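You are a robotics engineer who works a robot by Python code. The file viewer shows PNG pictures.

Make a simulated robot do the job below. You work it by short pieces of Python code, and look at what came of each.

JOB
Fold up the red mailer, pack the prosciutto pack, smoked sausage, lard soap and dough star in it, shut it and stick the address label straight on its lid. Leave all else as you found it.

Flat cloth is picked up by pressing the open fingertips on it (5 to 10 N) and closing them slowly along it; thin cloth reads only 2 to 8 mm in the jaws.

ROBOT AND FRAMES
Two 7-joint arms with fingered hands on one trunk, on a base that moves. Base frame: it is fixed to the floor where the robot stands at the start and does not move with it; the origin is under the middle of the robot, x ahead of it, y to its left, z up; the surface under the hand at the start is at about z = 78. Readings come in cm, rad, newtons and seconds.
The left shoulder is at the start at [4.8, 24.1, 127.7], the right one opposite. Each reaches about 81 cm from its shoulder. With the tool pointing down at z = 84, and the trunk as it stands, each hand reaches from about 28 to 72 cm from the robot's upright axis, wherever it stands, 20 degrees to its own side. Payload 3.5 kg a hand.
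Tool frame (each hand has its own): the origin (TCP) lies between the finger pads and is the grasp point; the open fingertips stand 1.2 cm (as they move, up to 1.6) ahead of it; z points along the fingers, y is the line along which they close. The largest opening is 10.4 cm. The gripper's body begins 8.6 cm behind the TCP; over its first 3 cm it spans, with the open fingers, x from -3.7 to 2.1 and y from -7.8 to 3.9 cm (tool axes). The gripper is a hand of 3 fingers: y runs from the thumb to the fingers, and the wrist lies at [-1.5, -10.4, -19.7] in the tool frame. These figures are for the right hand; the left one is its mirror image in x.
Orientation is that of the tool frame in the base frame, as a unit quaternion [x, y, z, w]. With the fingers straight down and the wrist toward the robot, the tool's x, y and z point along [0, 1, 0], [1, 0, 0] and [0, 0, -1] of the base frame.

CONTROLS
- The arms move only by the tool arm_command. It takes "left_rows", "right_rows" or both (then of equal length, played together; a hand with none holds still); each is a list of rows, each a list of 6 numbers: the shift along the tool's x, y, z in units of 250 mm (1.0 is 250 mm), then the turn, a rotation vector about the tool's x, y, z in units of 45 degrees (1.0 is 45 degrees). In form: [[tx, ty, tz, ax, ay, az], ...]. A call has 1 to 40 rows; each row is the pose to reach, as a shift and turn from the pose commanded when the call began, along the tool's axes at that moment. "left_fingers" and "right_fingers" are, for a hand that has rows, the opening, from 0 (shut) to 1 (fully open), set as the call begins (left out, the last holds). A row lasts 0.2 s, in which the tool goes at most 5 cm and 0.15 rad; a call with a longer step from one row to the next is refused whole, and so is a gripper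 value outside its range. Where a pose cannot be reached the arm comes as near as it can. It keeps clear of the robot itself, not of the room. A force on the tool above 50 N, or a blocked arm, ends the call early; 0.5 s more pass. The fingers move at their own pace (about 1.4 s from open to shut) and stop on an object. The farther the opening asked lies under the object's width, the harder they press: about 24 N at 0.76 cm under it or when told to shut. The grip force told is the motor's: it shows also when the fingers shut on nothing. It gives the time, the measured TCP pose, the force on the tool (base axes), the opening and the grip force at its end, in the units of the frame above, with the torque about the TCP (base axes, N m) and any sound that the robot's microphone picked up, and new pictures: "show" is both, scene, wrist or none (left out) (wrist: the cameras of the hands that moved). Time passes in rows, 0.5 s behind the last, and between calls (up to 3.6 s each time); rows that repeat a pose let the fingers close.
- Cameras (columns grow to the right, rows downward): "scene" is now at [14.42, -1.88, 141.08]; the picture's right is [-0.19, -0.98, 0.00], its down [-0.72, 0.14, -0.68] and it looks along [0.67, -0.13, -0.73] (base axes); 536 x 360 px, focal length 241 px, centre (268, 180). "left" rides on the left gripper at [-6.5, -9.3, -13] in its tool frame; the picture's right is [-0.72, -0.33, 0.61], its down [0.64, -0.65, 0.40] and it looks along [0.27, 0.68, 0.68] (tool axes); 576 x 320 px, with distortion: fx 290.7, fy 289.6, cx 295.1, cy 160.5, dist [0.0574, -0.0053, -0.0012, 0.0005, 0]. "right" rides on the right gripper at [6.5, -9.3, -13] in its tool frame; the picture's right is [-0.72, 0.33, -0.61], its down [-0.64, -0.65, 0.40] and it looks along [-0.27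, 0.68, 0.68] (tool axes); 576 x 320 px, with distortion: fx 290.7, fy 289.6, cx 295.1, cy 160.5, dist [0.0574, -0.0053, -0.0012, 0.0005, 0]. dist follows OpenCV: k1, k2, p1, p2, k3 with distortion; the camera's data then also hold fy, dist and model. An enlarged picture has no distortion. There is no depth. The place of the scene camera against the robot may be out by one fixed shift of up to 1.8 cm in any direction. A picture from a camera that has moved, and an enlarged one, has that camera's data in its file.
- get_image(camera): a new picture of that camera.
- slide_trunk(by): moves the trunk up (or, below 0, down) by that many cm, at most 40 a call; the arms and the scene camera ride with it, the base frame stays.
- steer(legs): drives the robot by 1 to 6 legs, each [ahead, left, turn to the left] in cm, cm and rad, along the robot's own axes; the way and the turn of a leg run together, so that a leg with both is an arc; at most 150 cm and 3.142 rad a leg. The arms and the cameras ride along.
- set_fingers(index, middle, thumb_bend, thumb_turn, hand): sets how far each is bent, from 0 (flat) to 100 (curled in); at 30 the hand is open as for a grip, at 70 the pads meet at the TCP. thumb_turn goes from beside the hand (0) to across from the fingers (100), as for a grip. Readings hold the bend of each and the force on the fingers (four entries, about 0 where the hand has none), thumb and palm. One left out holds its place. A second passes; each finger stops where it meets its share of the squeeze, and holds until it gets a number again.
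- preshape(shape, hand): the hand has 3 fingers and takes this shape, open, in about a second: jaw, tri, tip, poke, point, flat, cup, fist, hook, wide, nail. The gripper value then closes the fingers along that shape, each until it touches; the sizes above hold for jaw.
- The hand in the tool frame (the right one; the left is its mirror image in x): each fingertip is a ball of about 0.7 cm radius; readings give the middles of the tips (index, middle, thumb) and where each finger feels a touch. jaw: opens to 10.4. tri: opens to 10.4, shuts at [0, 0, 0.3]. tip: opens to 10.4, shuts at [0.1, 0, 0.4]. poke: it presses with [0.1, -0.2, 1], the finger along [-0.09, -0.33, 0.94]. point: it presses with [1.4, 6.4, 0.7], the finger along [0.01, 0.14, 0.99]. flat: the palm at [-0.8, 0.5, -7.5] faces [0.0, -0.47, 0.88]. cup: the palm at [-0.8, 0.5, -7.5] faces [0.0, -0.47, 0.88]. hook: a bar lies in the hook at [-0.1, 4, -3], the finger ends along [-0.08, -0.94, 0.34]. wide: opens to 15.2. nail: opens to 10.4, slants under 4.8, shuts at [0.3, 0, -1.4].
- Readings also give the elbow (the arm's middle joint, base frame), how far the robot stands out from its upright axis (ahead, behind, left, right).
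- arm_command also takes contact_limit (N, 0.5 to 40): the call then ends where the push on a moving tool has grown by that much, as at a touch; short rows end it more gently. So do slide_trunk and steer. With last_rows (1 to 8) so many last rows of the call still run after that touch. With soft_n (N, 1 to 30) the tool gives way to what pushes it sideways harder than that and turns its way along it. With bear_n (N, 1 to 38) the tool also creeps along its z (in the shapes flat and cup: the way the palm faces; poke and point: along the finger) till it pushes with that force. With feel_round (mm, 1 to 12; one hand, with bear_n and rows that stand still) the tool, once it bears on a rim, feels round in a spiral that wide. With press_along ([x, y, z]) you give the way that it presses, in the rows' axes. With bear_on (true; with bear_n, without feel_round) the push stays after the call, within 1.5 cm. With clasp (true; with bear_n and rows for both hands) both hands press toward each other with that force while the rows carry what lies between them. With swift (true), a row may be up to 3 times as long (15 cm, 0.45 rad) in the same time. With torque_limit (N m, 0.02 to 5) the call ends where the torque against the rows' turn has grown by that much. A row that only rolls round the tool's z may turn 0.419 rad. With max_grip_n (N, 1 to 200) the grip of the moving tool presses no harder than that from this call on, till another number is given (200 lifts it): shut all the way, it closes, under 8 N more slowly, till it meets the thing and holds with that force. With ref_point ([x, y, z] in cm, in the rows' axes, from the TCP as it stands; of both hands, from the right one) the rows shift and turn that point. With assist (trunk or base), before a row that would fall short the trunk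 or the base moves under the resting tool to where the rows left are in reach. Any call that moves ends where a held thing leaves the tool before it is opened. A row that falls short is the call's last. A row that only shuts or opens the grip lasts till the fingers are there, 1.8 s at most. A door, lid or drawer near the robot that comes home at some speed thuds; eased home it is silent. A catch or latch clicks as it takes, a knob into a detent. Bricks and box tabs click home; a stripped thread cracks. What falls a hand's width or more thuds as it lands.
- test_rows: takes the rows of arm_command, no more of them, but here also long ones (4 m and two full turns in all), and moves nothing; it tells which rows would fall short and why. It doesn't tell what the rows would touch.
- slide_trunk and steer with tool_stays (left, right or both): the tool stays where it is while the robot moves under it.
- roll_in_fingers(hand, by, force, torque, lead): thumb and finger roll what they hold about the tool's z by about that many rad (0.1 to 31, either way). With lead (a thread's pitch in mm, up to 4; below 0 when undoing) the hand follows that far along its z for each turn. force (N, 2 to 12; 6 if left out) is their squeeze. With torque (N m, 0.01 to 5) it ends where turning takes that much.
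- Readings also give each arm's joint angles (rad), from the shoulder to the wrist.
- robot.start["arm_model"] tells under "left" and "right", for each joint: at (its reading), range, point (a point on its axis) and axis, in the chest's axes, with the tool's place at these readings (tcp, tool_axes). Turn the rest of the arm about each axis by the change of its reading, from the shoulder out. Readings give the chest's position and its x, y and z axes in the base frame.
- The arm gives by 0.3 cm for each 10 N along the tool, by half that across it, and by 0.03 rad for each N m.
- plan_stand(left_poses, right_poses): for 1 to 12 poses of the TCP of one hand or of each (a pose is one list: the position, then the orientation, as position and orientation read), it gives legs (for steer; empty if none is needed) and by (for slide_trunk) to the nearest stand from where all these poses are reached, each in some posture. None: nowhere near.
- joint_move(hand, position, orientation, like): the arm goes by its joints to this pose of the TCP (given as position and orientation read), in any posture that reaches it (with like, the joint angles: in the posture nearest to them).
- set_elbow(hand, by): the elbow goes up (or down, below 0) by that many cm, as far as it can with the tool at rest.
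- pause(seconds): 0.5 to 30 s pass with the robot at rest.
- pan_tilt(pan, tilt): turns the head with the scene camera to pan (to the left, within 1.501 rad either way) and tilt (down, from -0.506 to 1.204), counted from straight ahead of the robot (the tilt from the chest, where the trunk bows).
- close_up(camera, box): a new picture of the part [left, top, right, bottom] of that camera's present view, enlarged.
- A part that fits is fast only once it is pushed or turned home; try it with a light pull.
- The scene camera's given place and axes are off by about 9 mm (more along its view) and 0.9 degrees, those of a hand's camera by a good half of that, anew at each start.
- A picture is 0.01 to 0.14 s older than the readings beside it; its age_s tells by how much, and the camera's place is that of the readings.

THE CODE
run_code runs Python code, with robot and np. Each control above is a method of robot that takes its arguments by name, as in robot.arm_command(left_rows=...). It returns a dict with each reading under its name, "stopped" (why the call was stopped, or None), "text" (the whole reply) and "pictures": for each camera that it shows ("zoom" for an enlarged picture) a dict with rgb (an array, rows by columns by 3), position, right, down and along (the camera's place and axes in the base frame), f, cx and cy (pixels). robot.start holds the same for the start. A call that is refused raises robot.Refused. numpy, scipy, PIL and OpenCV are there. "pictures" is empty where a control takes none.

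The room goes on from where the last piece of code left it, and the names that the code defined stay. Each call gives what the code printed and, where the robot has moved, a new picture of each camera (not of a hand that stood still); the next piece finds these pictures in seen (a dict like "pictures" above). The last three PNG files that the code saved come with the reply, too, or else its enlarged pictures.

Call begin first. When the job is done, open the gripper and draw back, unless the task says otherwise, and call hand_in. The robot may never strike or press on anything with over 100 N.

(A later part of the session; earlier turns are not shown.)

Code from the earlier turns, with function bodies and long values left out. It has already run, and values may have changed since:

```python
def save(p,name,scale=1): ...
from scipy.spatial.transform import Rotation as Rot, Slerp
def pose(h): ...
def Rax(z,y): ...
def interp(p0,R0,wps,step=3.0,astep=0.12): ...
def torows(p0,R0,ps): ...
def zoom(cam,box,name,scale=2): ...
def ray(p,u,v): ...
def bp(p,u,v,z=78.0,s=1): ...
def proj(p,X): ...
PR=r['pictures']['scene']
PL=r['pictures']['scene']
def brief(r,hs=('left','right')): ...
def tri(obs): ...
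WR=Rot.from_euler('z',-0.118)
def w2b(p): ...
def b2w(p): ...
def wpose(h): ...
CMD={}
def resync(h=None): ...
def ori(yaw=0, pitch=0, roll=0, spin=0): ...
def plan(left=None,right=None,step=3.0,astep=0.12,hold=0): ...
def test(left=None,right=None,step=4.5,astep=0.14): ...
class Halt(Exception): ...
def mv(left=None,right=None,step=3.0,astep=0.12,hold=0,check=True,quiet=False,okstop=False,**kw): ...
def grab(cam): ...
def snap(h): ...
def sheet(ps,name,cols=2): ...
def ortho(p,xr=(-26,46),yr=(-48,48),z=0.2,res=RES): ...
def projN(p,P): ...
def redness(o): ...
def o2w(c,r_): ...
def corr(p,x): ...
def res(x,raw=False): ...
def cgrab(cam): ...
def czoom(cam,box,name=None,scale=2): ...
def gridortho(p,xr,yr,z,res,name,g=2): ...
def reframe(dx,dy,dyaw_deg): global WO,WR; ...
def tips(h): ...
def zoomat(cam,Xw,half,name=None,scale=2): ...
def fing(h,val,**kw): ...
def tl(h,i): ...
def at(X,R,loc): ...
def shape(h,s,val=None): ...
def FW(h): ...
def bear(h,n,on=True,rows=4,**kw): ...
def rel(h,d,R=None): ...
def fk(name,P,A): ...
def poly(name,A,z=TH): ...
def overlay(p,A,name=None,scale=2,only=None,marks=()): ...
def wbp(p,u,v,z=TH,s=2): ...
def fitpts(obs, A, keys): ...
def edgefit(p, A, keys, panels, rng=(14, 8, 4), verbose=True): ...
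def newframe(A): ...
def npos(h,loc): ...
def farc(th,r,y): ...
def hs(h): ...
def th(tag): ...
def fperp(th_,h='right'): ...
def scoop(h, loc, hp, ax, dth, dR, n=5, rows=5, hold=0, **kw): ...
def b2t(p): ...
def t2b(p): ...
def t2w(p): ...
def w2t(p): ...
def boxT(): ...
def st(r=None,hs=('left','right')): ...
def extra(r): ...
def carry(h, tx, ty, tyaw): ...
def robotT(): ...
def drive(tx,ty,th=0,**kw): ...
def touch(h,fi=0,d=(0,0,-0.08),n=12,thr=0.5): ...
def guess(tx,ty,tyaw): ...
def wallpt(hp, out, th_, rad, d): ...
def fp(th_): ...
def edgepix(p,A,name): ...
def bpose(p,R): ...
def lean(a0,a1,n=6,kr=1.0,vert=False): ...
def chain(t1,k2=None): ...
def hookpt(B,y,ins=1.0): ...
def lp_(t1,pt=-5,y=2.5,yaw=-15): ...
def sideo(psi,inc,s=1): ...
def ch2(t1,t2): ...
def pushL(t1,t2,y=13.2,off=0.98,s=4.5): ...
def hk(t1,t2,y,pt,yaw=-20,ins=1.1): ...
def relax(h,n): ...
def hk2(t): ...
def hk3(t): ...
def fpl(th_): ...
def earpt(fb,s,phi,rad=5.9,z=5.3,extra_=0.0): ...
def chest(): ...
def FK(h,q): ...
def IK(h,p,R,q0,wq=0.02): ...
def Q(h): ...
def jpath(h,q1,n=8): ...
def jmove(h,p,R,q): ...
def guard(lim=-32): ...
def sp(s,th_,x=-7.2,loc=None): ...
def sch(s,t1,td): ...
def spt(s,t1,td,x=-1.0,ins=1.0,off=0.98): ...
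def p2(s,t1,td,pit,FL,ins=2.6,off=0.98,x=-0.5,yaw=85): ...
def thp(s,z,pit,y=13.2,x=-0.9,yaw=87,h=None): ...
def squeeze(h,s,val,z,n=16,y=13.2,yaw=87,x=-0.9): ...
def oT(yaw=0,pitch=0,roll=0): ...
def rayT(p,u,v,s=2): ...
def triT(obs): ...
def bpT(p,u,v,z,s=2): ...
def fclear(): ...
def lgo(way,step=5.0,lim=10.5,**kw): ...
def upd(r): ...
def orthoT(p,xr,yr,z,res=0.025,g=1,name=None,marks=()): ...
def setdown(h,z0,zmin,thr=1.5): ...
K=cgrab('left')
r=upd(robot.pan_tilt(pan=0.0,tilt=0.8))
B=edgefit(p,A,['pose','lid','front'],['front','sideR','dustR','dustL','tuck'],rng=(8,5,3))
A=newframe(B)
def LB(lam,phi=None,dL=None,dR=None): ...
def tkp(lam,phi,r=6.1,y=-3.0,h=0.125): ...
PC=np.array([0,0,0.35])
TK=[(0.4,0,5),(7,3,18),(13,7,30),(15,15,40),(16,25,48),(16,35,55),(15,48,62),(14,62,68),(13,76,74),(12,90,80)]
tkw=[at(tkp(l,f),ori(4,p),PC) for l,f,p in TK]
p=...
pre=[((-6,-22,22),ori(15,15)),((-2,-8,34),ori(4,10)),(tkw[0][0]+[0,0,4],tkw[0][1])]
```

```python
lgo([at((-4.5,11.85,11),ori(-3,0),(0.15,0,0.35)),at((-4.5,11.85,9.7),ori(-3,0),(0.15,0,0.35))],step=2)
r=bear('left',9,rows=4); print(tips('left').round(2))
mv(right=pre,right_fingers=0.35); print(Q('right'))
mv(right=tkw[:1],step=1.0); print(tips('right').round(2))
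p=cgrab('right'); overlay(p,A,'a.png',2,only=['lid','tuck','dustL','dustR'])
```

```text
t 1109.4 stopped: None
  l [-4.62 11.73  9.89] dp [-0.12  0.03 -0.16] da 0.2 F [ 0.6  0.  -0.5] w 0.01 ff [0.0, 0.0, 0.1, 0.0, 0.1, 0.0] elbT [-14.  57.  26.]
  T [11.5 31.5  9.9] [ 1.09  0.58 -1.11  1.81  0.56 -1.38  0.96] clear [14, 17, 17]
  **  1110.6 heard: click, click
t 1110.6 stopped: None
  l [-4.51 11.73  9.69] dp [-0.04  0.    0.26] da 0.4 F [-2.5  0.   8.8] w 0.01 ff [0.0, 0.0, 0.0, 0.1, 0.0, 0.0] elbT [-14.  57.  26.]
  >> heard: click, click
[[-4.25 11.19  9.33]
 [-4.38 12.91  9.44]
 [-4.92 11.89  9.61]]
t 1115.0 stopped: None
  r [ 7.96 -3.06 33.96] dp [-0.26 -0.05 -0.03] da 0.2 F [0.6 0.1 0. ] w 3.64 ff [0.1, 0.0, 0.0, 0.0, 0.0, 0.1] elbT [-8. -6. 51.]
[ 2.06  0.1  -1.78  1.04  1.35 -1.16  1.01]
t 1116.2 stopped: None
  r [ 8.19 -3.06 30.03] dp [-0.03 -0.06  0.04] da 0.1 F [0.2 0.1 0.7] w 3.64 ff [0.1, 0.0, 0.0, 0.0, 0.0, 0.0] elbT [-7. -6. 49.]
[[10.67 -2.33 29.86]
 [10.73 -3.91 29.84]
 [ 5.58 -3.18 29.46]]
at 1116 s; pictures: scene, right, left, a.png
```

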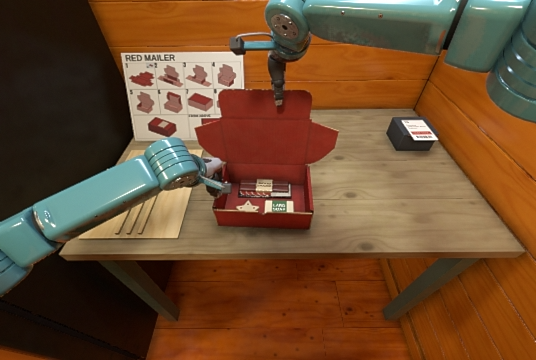

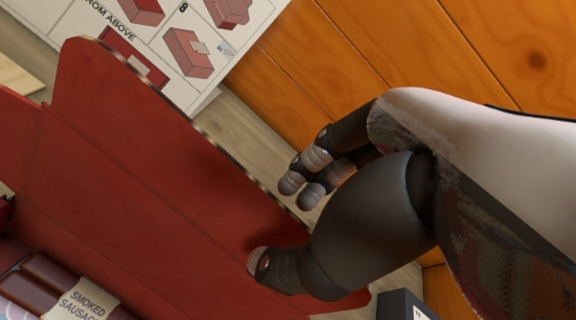

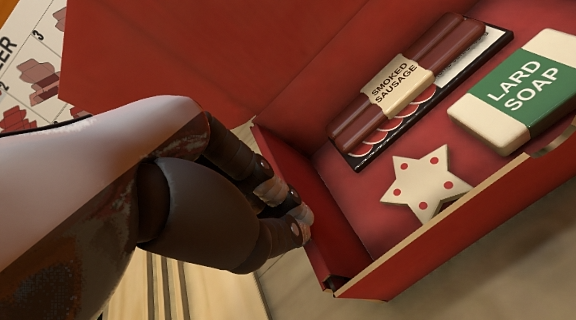

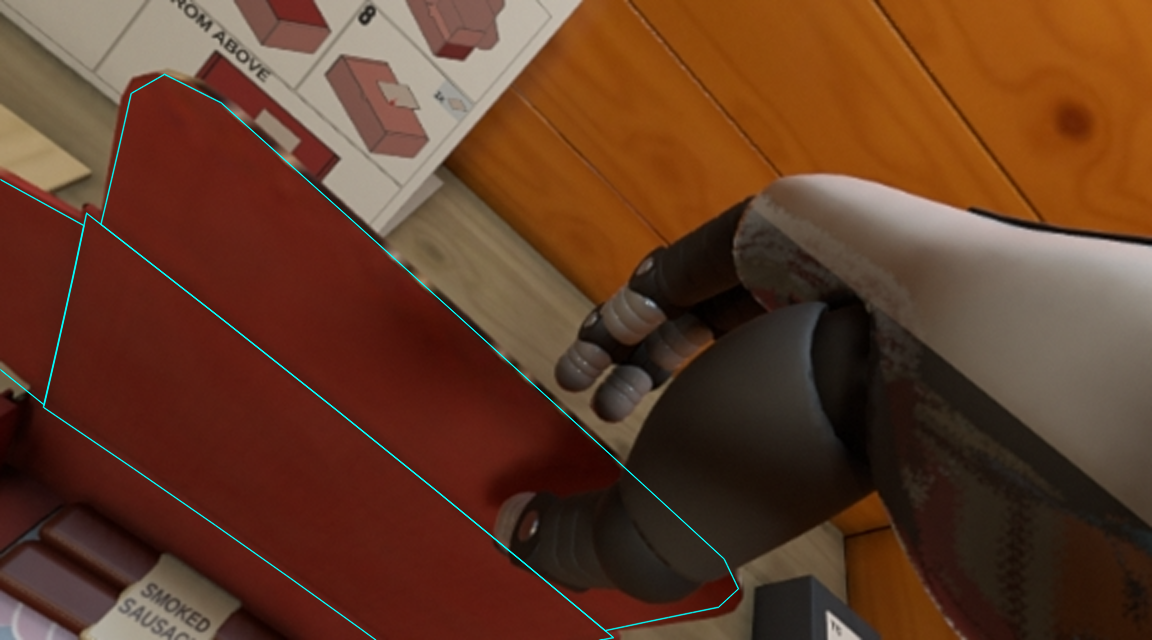

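```python
r=mv(right=[(None,None)],hold=7,check=False,right_fingers=0.0,max_grip_n=200); print(r['right_touch'])
for (l,f,p),w in list(zip(TK,tkw))[1:6]:
    r=mv(right=[w],step=0.7,astep=0.08,quiet=True); print(l,f,p,'F',FW('right').round(1),r['right_finger forces'],r['right_width'],'L',FW('left').round(1))
p=cgrab('left'); overlay(p,LB(16,35),'a.png',2,only=['lid','tuck','dustL','dustR','back'])
p=zoomat('scene',(3,0,17),110); overlay(p,LB(16,35),'b.png',2,only=['lid','tuck','dustL','dustR','front'])
```

```text
t 1119.3 stopped: None
  r [ 8.08 -3.11 30.02] dp [-0.14 -0.11  0.03] da 0.2 F [-0.3 -1.5  0.3] w 0.0 ff [16.3, 6.0, 0.0, 0.0, 22.3, 0.1] elbT [-7. -6. 49.]
[[0.78, 0.32, 0.29], [-1.02, 0.2, 0.35], [0.19, -0.03, 0.37]]
7 3 18 F [ 0.2 -0.6  0.1] [16.1, 6.7, 0.0, 0.0, 22.4, 0.0] 0.0 L [ 0.1 -1.   8. ]
13 7 30 F [ 1.2 -0.9  0.3] [15.9, 7.2, 0.0, 0.1, 22.7, 0.1] 0.0 L [-0.1 -0.9  8.5]
15 15 40 F [ 0.3 -2.2  1.2] [17.0, 7.7, 0.0, 0.0, 24.1, 0.1] 0.0 L [-0.3 -1.4  7.7]
16 25 48 F [-1.5 -2.4  3.9] [17.6, 8.9, 0.0, 0.0, 25.6, 0.0] 0.0 L [-1.2 -0.6  7.7]
16 35 55 F [-3.1 -2.1  7.8] [17.6, 9.4, 0.0, 0.0, 25.3, 0.0] 0.0 L [-0.7 -1.   9.6]
at 1125 s; pictures: scene, right, a.png, b.png
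```

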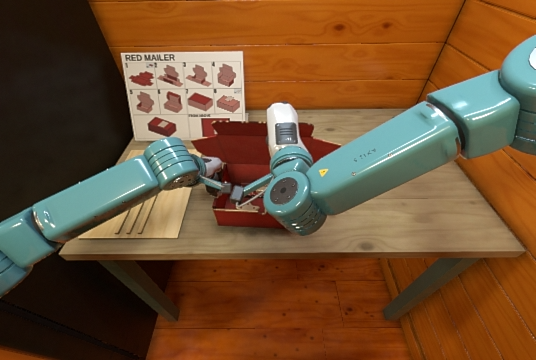

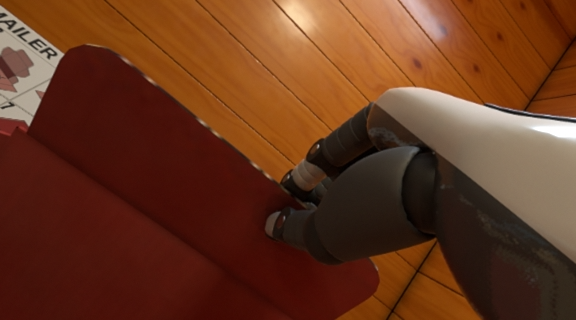

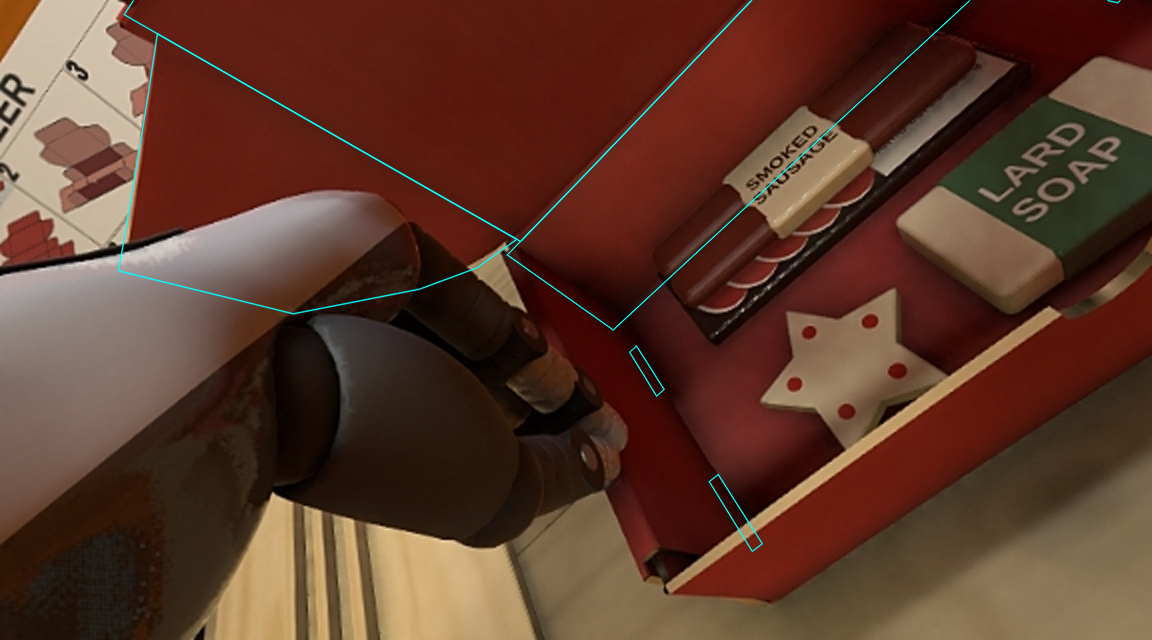

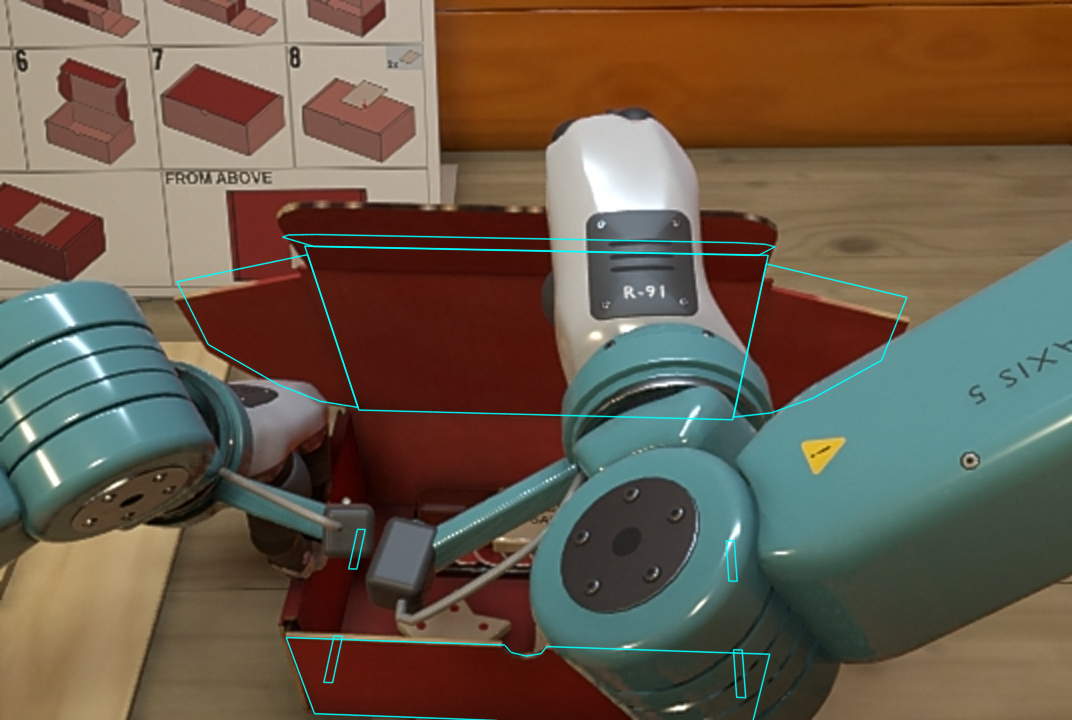

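```python
resync('left')
mv(left=[at((-4.5,11.85,10.0),ori(-3,0),(0.15,0,0.35)),at((-4.5,11.85,10.0),ori(-25,0),(0.15,0,0.35)),at((-4.5,11.85,9.5),ori(-25,0),(0.15,0,0.35))],quiet=True); r=bear('left',8,rows=3); print(fclear())
for (l,f,p),w in list(zip(TK,tkw))[6:8]:
    r=mv(right=[w],step=0.5,astep=0.08,quiet=True); print(l,f,p,'F',FW('right').round(1),r['right_finger forces'],r['right_width'],'L',FW('left').round(1),r['right_touch'])
p=cgrab('right'); overlay(p,LB(14,62),'a.png',2,only=['lid','tuck','dustL','dustR','back'])
p=zoomat('scene',(3,0,17),110); overlay(p,LB(14,62),'b.png',2,only=['lid','tuck','dustL','dustR','front'])
```

```text
t 1127.9 stopped: None
  l [-4.55 11.53  9.57] dp [-0.02  0.01  0.23] da 0.4 F [-1.7  0.5  7.6] w 0.01 ff [0.0, 0.0, 0.0, 0.0, 0.0, 0.0] elbT [-15.  58.  27.]
14.972124127758825
15 48 62 F [-5.  -2.5 10.3] [18.4, 10.2, 0.0, 0.0, 25.5, 0.0] 0.01 L [-1.9  1.5  9.4] [[0.46, 0.57, 0.29], [-1.12, 0.5, 0.21], [-0.07, 0.18, 0.36]]
14 62 68 F [-3.1 -0.2  5.8] [16.4, 9.4, 0.0, 0.0, 21.0, 0.0] 0.07 L [-0.5  0.6  7.3] [[0.53, 0.45, 0.27], [-1.31, 0.29, 0.22], [-0.07, 0.13, 0.33]]
at 1130 s; pictures: scene, right, left, a.png, b.png
```

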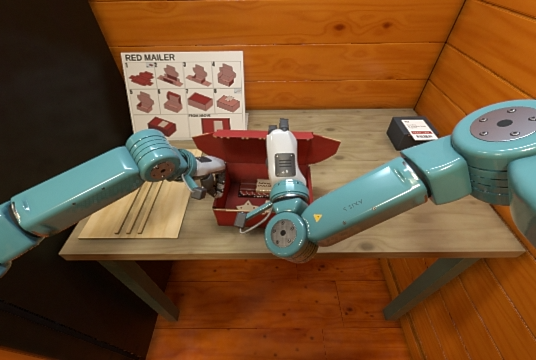

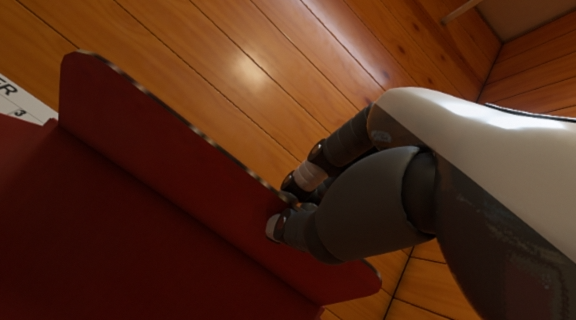

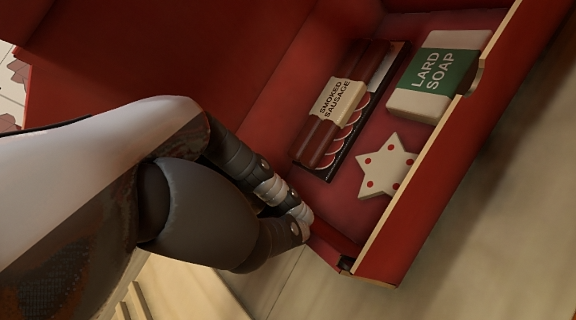

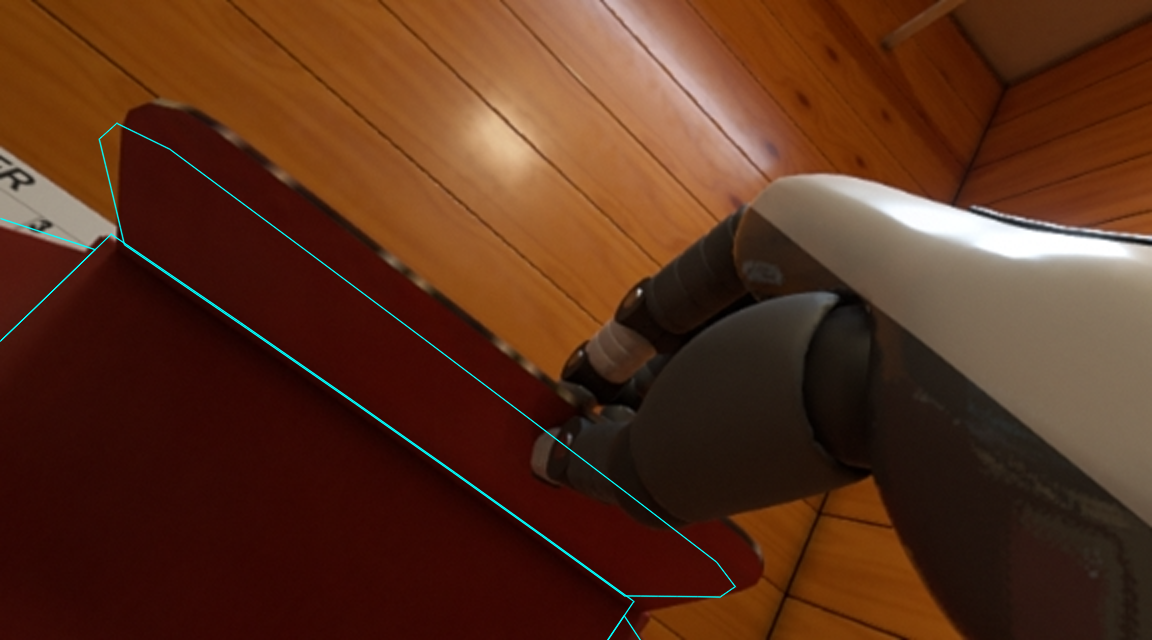

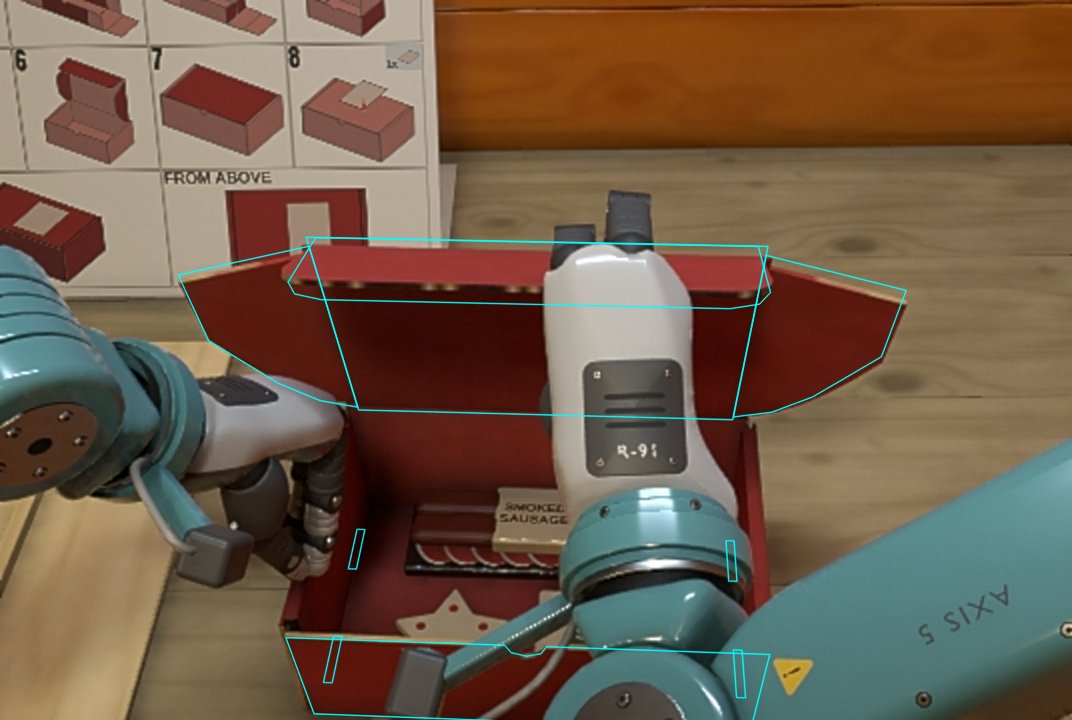

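```python
for (l,f,p) in [(13,76,74),(12,92,82)]:
    r=mv(right=[at(tkp(l,f),ori(4,p),PC)],step=0.6,astep=0.08,quiet=True); print(l,f,p,'F',FW('right').round(1),r['right_finger forces'],r['right_width'],'L',FW('left').round(1))
for k in range(3):
    r=upd(robot.pause(seconds=3)); print(r['t'],WR.inv().apply(r['right_mean force']).round(2) if 'right_mean force' in r else FW('right').round(2))
p=zoomat('scene',(3,0,17),110); B=edgefit(p,LB(13,88),['lid','tuck'],['dustL','dustR','tuck'],rng=(8,5,3)); overlay(p,B,'b.png',2,only=['lid','tuck','dustL','dustR','front'])
p=cgrab('right'); overlay(p,B,'a.png',2,only=['lid','tuck','dustL','dustR','back'])
```

```text
13 76 74 F [-2.2 -3.6  5.9] [17.0, 9.0, 0.0, 0.0, 21.4, 0.0] 0.0 L [-0.  -0.4  7.3]
12 92 82 F [-1.6 -0.9  5.3] [15.2, 11.4, 0.0, 0.1, 21.3, 0.0] 0.02 L [-0.2  0.5  8.6]
1135.2 [-1.92 -1.47  5.33]
1138.2 [-1.74 -2.37  4.86]
1141.2 [-0.64 -1.53  3.26]
{'lid': 16.2, 'tuck': 42.2} n 63 med 0.99
at 1141 s; pictures: scene, right, b.png, a.png
```

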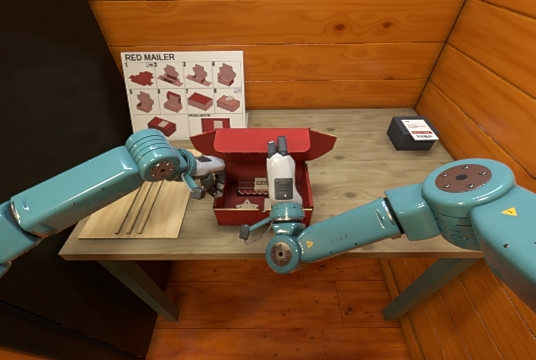

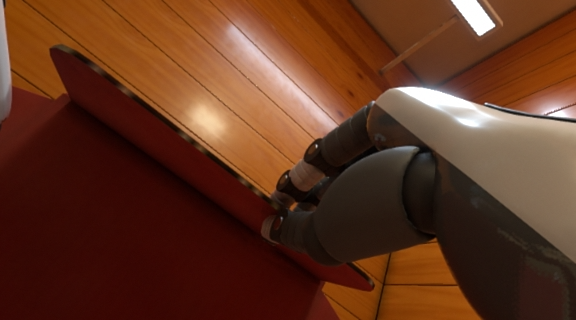

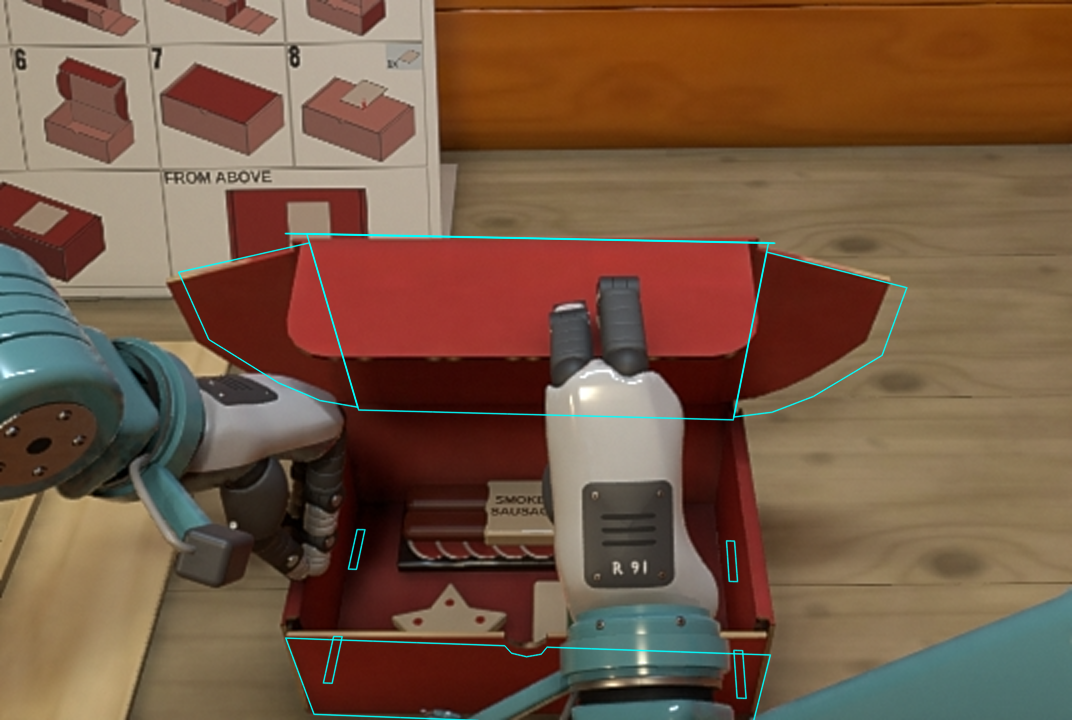

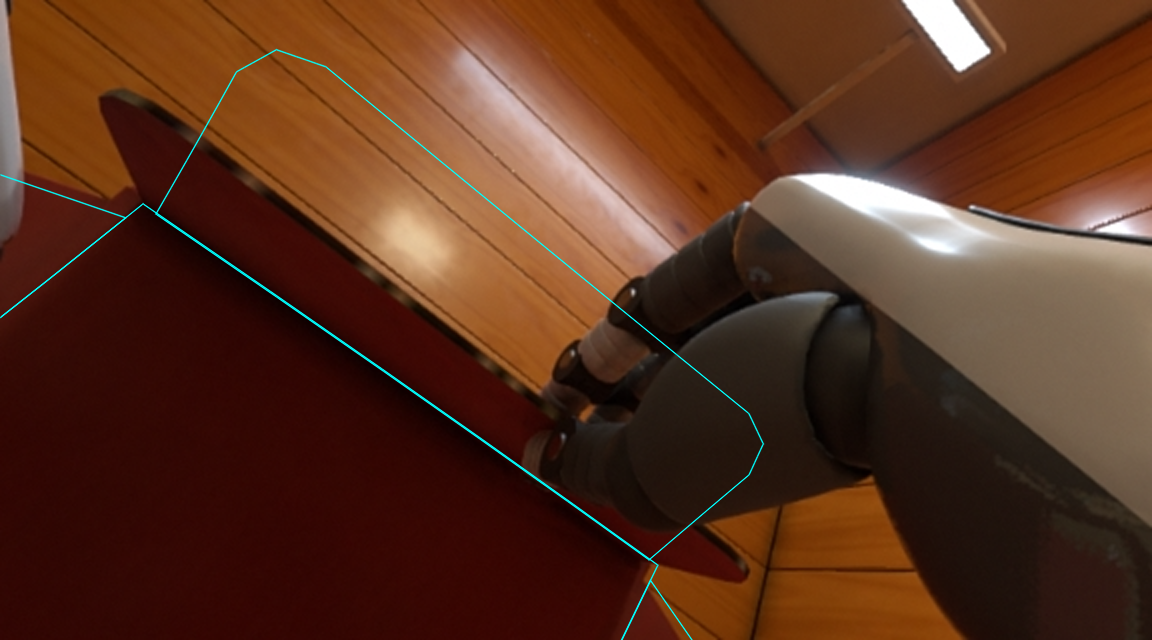

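```python
for (l,f,p) in [(8,80,74),(4,68,66),(2,58,60)]:
    r=mv(right=[at(tkp(l,f),ori(4,p),PC)],step=0.8,astep=0.08,quiet=True); print(l,f,p,'F',FW('right').round(1))
r=mv(right=[(None,None)],hold=4,check=False,right_fingers=0.35,max_grip_n=30,quiet=True)
mv(right=[rel('right',(-5,0,2.5)),((-10,-16,26),ori(20,45))],quiet=True); guard()
resync('left'); mv(left=[rel('left',(0,0,2.5)),((-9,16,13),ori(-20,10))],quiet=True); resync('left'); print(fclear())
P1=zoomat('scene',(3,0,15),110); B=edgefit(P1,{**LB(1,55),'pose':(0.3,0.1,1.7)},['pose','lid'],['front','sideR','dustR','dustL'],rng=(8,5,3)); overlay(P1,B,'a.png',2)
P2=cgrab('right'); overlay(P2,B,'b.png',2,only=['lid','tuck','dustL','dustR','back','front'])
```

```text
8 80 74 F [-0.1  3.   1.2]
4 68 66 F [0.4 1.2 0. ]
2 58 60 F [-0.5  1.6  0.7]
right hand would fall short: row 6 (row 6: joint 4 at its end (1 is at the shoulder); short by 1.4 cm and 0.035 rad; the last pose is in reach with the trunk moved by 5.0 cm; with assist the robot looks for a place from which the rows are in reach)
Traceback (most recent call last):
  File "code162", line 4, in <module>
    mv(right=[rel('right',(-5,0,2.5)),((-10,-16,26),ori(20,45))],quiet=True); guard()
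    ~~^^^^^^^^^^^^^^^^^^^^^^^^^^^^^^^^^^^^^^^^^^^^^^^^^^^^^^^^^^^^^^^^^^^^^^
  File "code12", line 49, in mv
    if not t.startswith('every row is in reach'): print(t); raise Halt('not in reach')
                                                            ^^^^^^^^^^^^^^^^^^^^^^^^^^
Halt: not in reach
at 1147 s; pictures: scene, right
```

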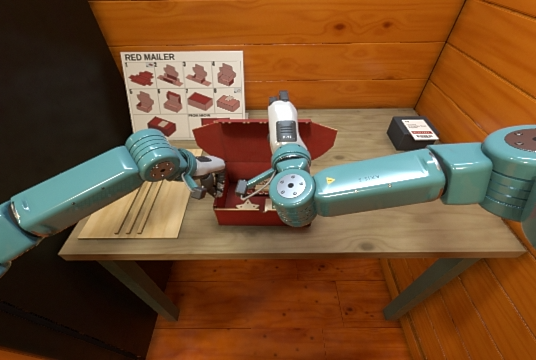

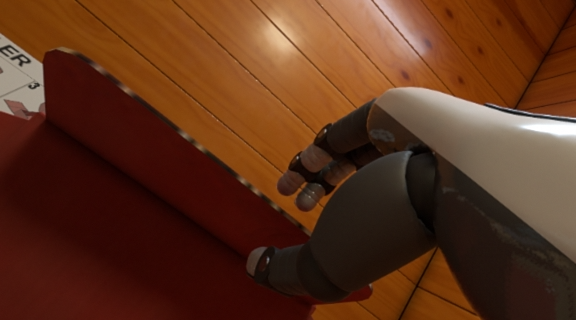

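```python
mv(right=[rel('right',(-5,0,2.5)),((-4,-16,23),ori(20,45)),((-4,-24,17),ori(25,40))],quiet=True); guard()
resync('left'); mv(left=[rel('left',(0,0,2.5)),((-6,16,13),ori(-15,10))],quiet=True); resync('left'); print(fclear())
P1=zoomat('scene',(3,0,15),110); B=edgefit(P1,{**LB(1,55),'pose':(0.3,0.1,1.7)},['pose','lid'],['front','sideR','dustR','dustL'],rng=(8,5,3)); overlay(P1,B,'a.png',2)
P2=cgrab('right'); overlay(P2,B,'b.png',2,only=['lid','tuck','dustL','dustR','back','front'])
```

```text
elbow in -33.103441737954675 [-27.13 -33.03  32.66]
10.603861498712753
{'pose': [0.56, 0.05, 1.77], 'lid': 7.95} n 137 med 0.45
at 1152 s; pictures: scene, right, left, a.png, b.png
```

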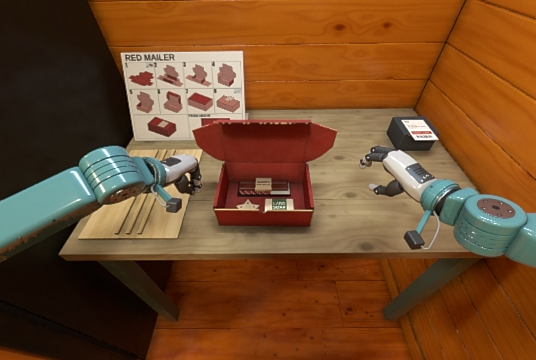

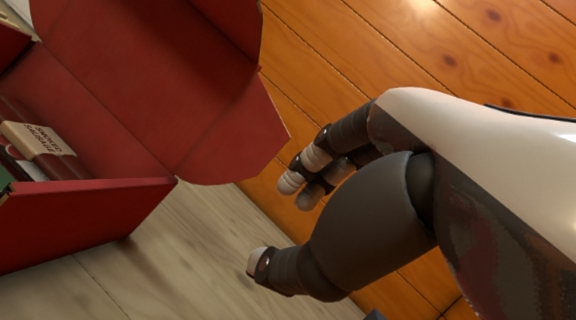

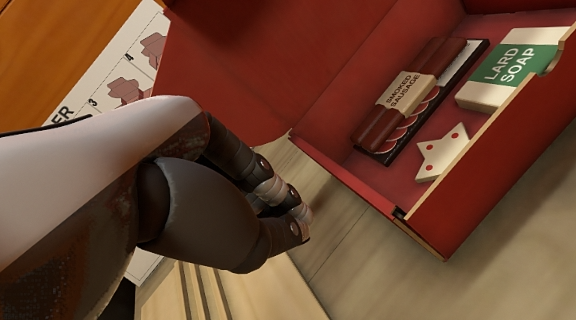

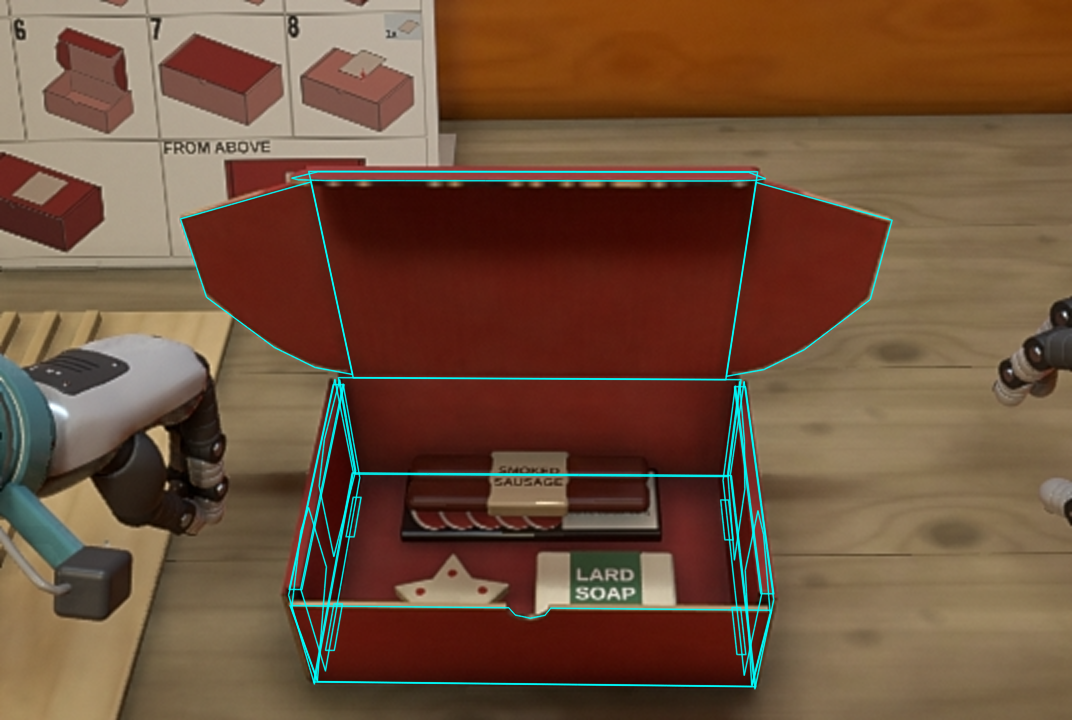

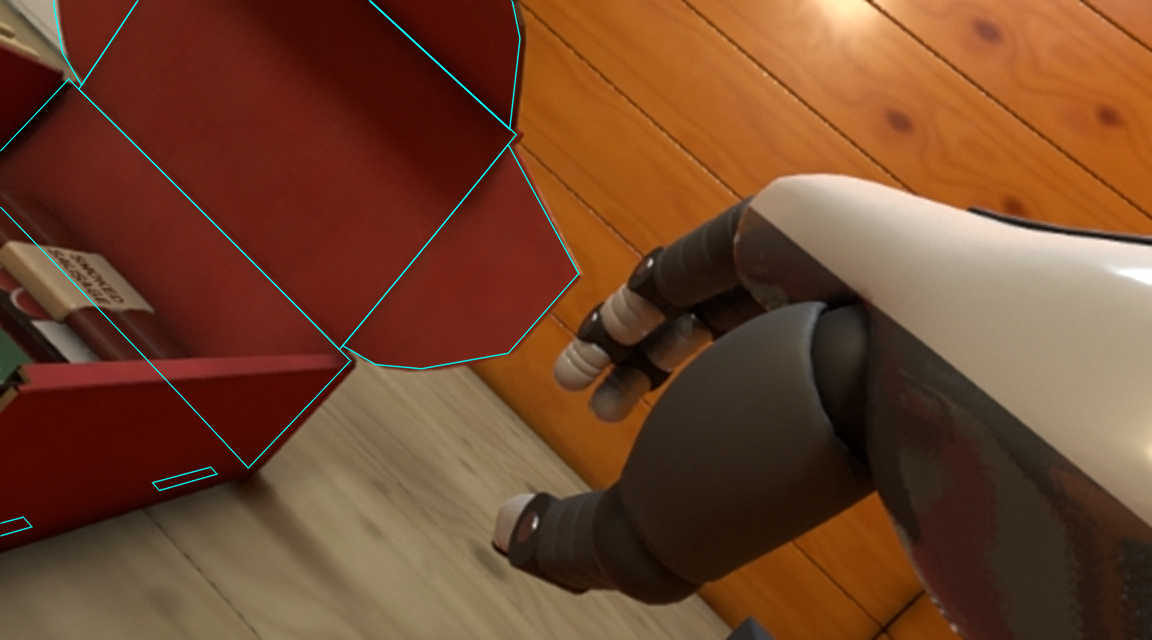

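```python
A=newframe(B); resync(); print(boxT())
def Rz(a): return Rot.from_euler('z',a,degrees=True)
def Ry(a): return Rot.from_euler('y',a,degrees=True)
def Rx(a): return Rot.from_euler('x',a,degrees=True)
def dfp(s,lam,phi,lead,inc=35,a=10.6,d=5.2,back=0.0,dy=0.0):
    X=fk('dustL' if s>0 else 'dustR',[(16+a,s*(11.15+d),0.125)],LB(lam,None,phi,phi))[0]+[0,dy,0]
    R=Ry(-lam)*Rz(s*phi)*Rx(s*inc)*Rz(s*lead)*sideo(90,0,s)
    return at(X,R,PC+[0,0,back])
DF=[(5,0,12),(10,5,18),(13,14,20),(13,25,17),(11,35,12),(8,48,4),(6,62,-6),(5,76,-15),(4,94,-25)]
LD=[(12,94,-25,37),(20,94,-25,42),(30,94,-25,49),(40,94,-25,57),(48,94,-25,63)]
drive(-47,18.4)
for s,h in ((1,'left'),(-1,'right')):
    way=[dfp(s,5,0,12,back=7)]+[dfp(s,*k) for k in DF]+[dfp(s,*k) for k in LD]
    print(h,[w[0].round(1).tolist() for w in way[::3]]); print(test(**{h:way}))
print(Q('left'),Q('right'),fclear())
```

```text
(array([15.99, 19.52]), -1.39)
t 1153.4 stopped: None
  l [-9.  16.3 12.4] dp [0. 0. 0.] da 0.0 F [-0.2  1.2  1.1] w 0.01 ff [0.0, 0.0, 0.0, 0.1, 0.1, 0.0] elbT [-22.  64.  27.]
  r [ -8.19 -23.79  16.93] dp [0. 0. 0.] da 0.0 F [0.3 0.1 0.3] w 3.61 ff [0.0, 0.1, 0.1, 0.0, 0.0, 0.1] elbT [-30. -33.  33.]
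robot (array([-47.03,  18.6 ]), np.float64(0.24611488439957818))
left [[5.6, 22.2, 22.8], [4.6, 16.4, 18.5], [2.8, 14.9, 18.4], [2.1, 11.0, 18.7], [-1.8, 11.0, 15.0]]
every row is in reach
right [[5.6, -22.2, 22.8], [4.6, -16.4, 18.5], [2.8, -14.9, 18.4], [2.1, -11.0, 18.7], [-1.8, -11.0, 15.0]]
every row is in reach
[ 0.97  0.84 -1.02  2.    0.59 -1.09  0.77] [ 0.94  1.23 -1.26  2.13 -0.36 -0.52  1.62] 11.4890836540816
at 1153 s; pictures: scene, right, left
```

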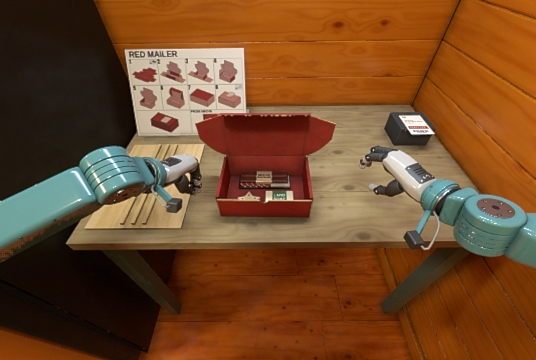

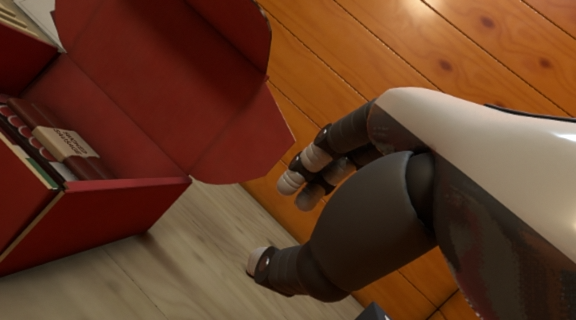

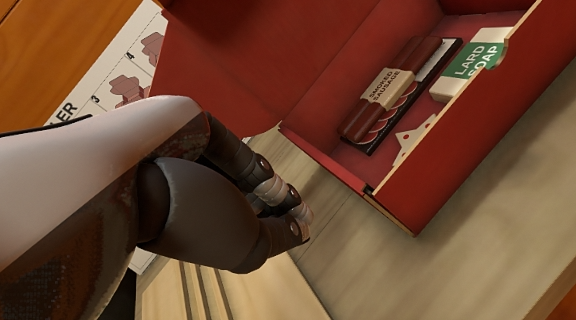

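```python
preR=dfp(-1,5,0,12,back=7); preL=dfp(1,5,0,12,back=7)
mv(right=[((0,-24,20),ori(15,20,35)),preR],right_fingers=0.3); print(Q('right'))
lgo([((-1,17,15),ori(-8,10,-15)),((1.5,22,20),ori(-10,12,-40)),preL],step=3,lim=10,left_fingers=0.3)
```

```text
t 1156.0 stopped: None
  r [  5.43 -22.28  22.84] dp [-0.17 -0.04  0.01] da 0.2 F [-0.4 -0.6 -0.8] w 2.97 ff [0.0, 0.0, 0.0, 0.0, 0.0, 0.1] elbT [-18. -27.  43.]
[ 1.89  0.84 -2.23  1.41  1.27  0.2   1.52]
t 1162.8 stopped: None
  l [ 5.56 22.42 22.9 ] dp [-0.03  0.18  0.07] da 0.2 F [ 0.1 -0.9 -0.6] w 3.06 ff [0.1, 0.0, 0.1, 0.0, 0.0, 0.1] elbT [-20.  61.  27.]
  T [22.1 41.8 22.9] [ 0.98  0.7  -0.61  1.25  1.58 -0.64  0.34] clear [12, 12, 13, 12, 12, 12, 12, 13]
at 1163 s; pictures: scene, right, left
```

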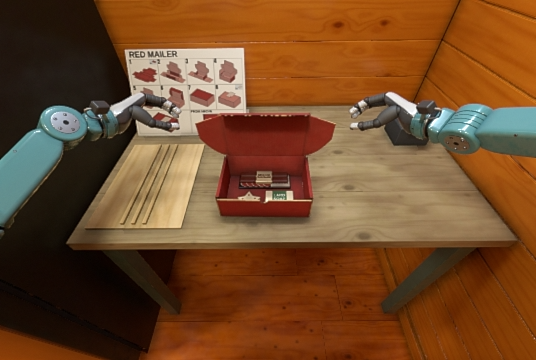

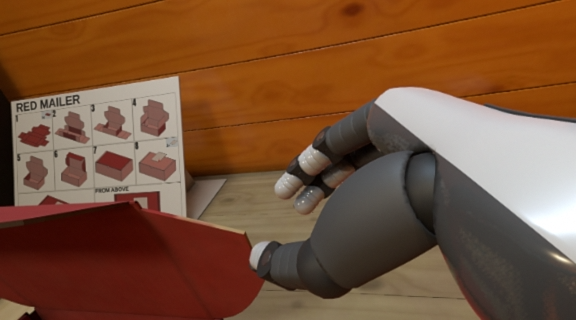

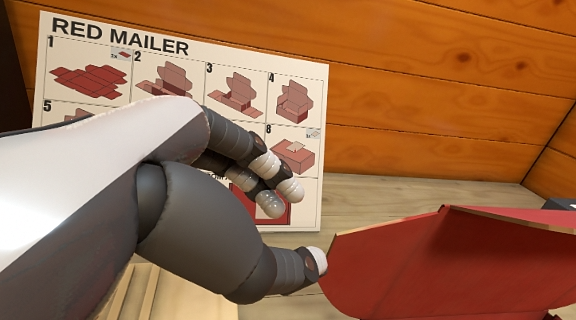

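```python
r=upd(robot.set_elbow(hand='right',by=-14)); resync('right'); print(Q('right'),b2t(r['right_elbow']))
WL=[dfp(1,*k) for k in DF]+[dfp(1,*k) for k in LD]; WRr=[dfp(-1,*k) for k in DF]+[dfp(-1,*k) for k in LD]
print(test(left=WL,right=WRr))
mv(left=WL[:1],right=WRr[:1],step=1.2); print(tips('left').round(1),tips('right').round(1))
a=overlay(cgrab('left'),A,None,1,only=['lid','tuck','dustL','dustR']); b=overlay(cgrab('right'),A,None,1,only=['lid','tuck','dustL','dustR']); sheet([a,b],'a.png',2)
```

```text
[ 1.62  0.91 -1.79  1.4  -0.15  0.08  2.73] [-19.18 -27.67  38.37]
every row is in reach
t 1166.5 stopped: None
  l [ 7.37 16.66 19.08] dp [-0.02  0.03  0.04] da 0.3 F [0.  0.5 0.4] w 3.06 ff [0.0, 0.1, 0.1, 0.0, 0.0, 0.1] elbT [-18.  57.  25.]
  r [  7.58 -16.6   19.  ] dp [ 0.2   0.03 -0.04] da 0.5 F [ 0.4 -0.3 -0.5] w 2.97 ff [0.1, 0.0, 0.1, 0.0, 0.0, 0.0] elbT [-16. -23.  36.]
[[ 9.5 16.4 19.9]
 [ 9.7 17.4 18.4]
 [ 5.1 16.  18.4]] [[  9.9 -16.2  19.8]
 [ 10.  -17.4  18.4]
 [  5.5 -16.   18.3]]
at 1167 s; pictures: scene, right, left, a.png
```

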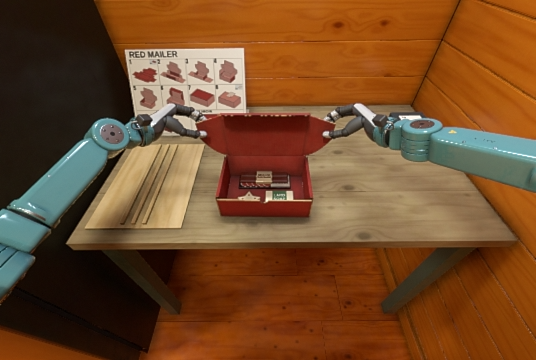

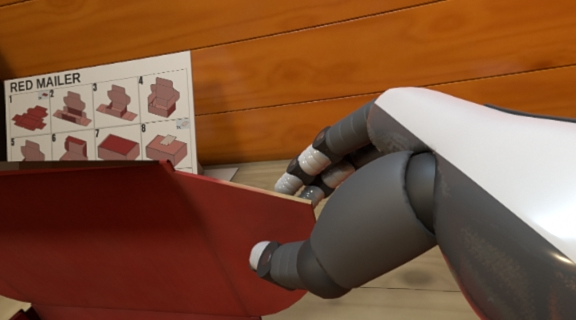

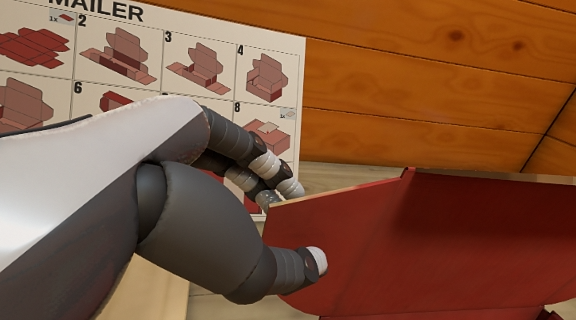

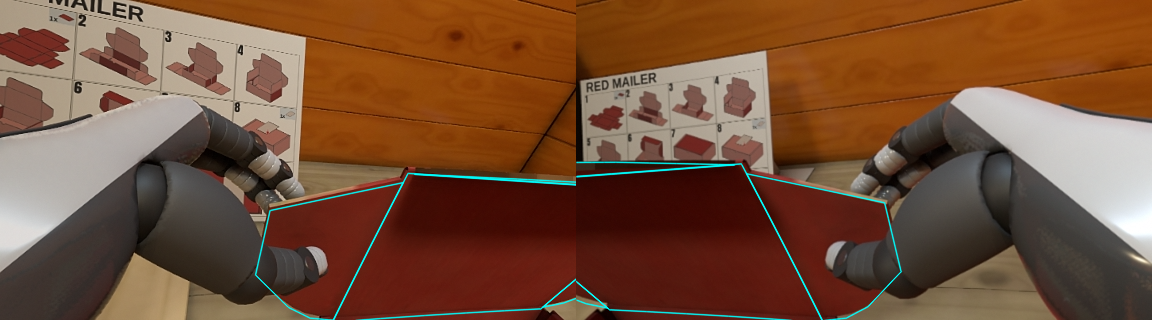

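```python
mv(right=[preR,(preR[0]+[-3,-8,1],preR[1])],quiet=True); print(Q('right'))
tp,tR=CMD['right']
q1,e=IK('right',tp,tR,np.array([0.98,0.8,-0.61,1.3,1.58,-0.64,0.34]),wq=0.05); print(q1.round(2),round(e,3)); jpath('right',q1,6)
```

```text
[ 1.66  1.1  -1.82  1.43 -0.1   0.23  2.64]
[ 0.84  0.91 -0.53  1.42  1.69 -0.62  0.35] 0.0
tcp [  3. -30.  24.] cam [-10. -35.  34.] wr [-13. -45.  31.] elbT [-24. -31.  39.]
tcp [  6. -30.  27.] cam [ -9. -34.  35.] wr [-12. -43.  32.] elbT [-23. -30.  38.]
tcp [  8. -31.  28.] cam [ -7. -33.  36.] wr [-11. -42.  32.] elbT [-23. -30.  36.]
tcp [  8. -32.  27.] cam [ -6. -33.  35.] wr [-11. -42.  32.] elbT [-23. -29.  34.]
tcp [  8. -32.  25.] cam [ -6. -33.  35.] wr [-11. -42.  32.] elbT [-23. -29.  32.]
tcp [  6. -31.  24.] cam [ -8. -34.  34.] wr [-11. -43.  32.] elbT [-24. -29.  30.]
tcp [  3. -30.  24.] cam [-10. -35.  34.] wr [-12. -45.  31.] elbT [-25. -28.  28.]
at 1168 s; pictures: scene, right
```

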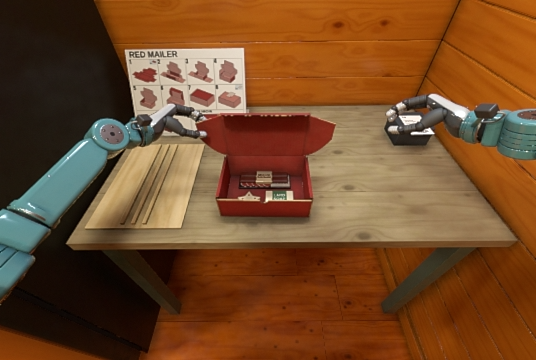

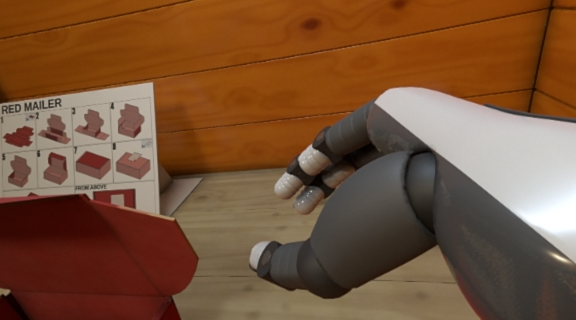

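```python
jmove('right',tp,tR,q1)
mv(right=[preR],quiet=True); mv(right=WRr[:1],step=1.2,hold=1); print(Q('right'),Q('left'))
r=mv(left=[(None,None)],right=[(None,None)],hold=7,check=False,left_fingers=0.0,right_fingers=0.0,max_grip_n=16)
def both(i,step=0.5):
    r=mv(left=[WL[i]],right=[WRr[i]],step=step,astep=0.08,quiet=True); print(i,'L',FW('left').round(1),r['left_finger forces'][4],'R',FW('right').round(1),r['right_finger forces'][4],round(fclear())); return r
for i in range(1,5): both(i)
def look(B,only=('lid','tuck','dustL','dustR','front','sideL','sideR')):
    global PL,PR,PS
    PL,PR=cgrab('left'),cgrab('right'); PS=zoomat('scene',(2,0,14),100)
    sheet([overlay(PL,B,None,1,only=only),overlay(PR,B,None,1,only=only)],'a.png',2); overlay(PS,B,'b.png',2,only=only)
look(LB(11,55,35,35))
```

```text
t 1171.2 stopped: None
  r [  2.71 -30.27  23.79] dp [0. 0. 0.] da 0.0 F [-1.  -0.3  0.2] w 2.97 ff [0.1, 0.0, 0.0, 0.0, 0.1, 0.0] elbT [-25. -29.  27.]
[ 0.86  0.92 -0.56  1.43  1.69 -0.61  0.37]
t 1174.0 stopped: None
  r [  7.34 -16.48  19.17] dp [-0.04  0.15  0.13] da 0.5 F [ 0.9 -0.7 -0.6] w 2.97 ff [0.0, 0.0, 0.1, 0.0, 0.0, 0.0] elbT [-19. -20.  25.]
[ 0.97  0.59 -0.74  1.29  1.29 -0.47  0.62] [ 1.    0.56 -0.7   1.17  1.5  -0.53  0.36]
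t 1177.2 stopped: None
  l [ 7.39 16.74 19.08] dp [0.   0.11 0.04] da 0.4 F [-0.5 -0.3  1.1] w 0.01 ff [9.8, 5.6, 0.0, 0.1, 15.6, 0.1] elbT [-18.  57.  25.]
  r [  7.26 -16.61  19.12] dp [-0.13  0.02  0.08] da 0.4 F [-0.3  1.1  0.2] w 0.0 ff [12.8, 3.9, 0.0, 0.0, 17.2, 0.0] elbT [-19. -20.  25.]
1 L [0.2 0.1 0.1] 17.1 R [ 0.5 -0.7 -0.5] 17.2 17
2 L [-0.3  1.1  0.3] 16.4 R [-1.3 -1.  -0.7] 19.1 24
3 L [-1.2  1.3  0.2] 16.2 R [ 1.  -1.7 -0.6] 17.4 29
4 L [ 0.8  4.1 -0.6] 15.2 R [ 0.3 -3.3 -0.8] 15.8 32
at 1182 s; pictures: scene, right, left, a.png, b.png
```

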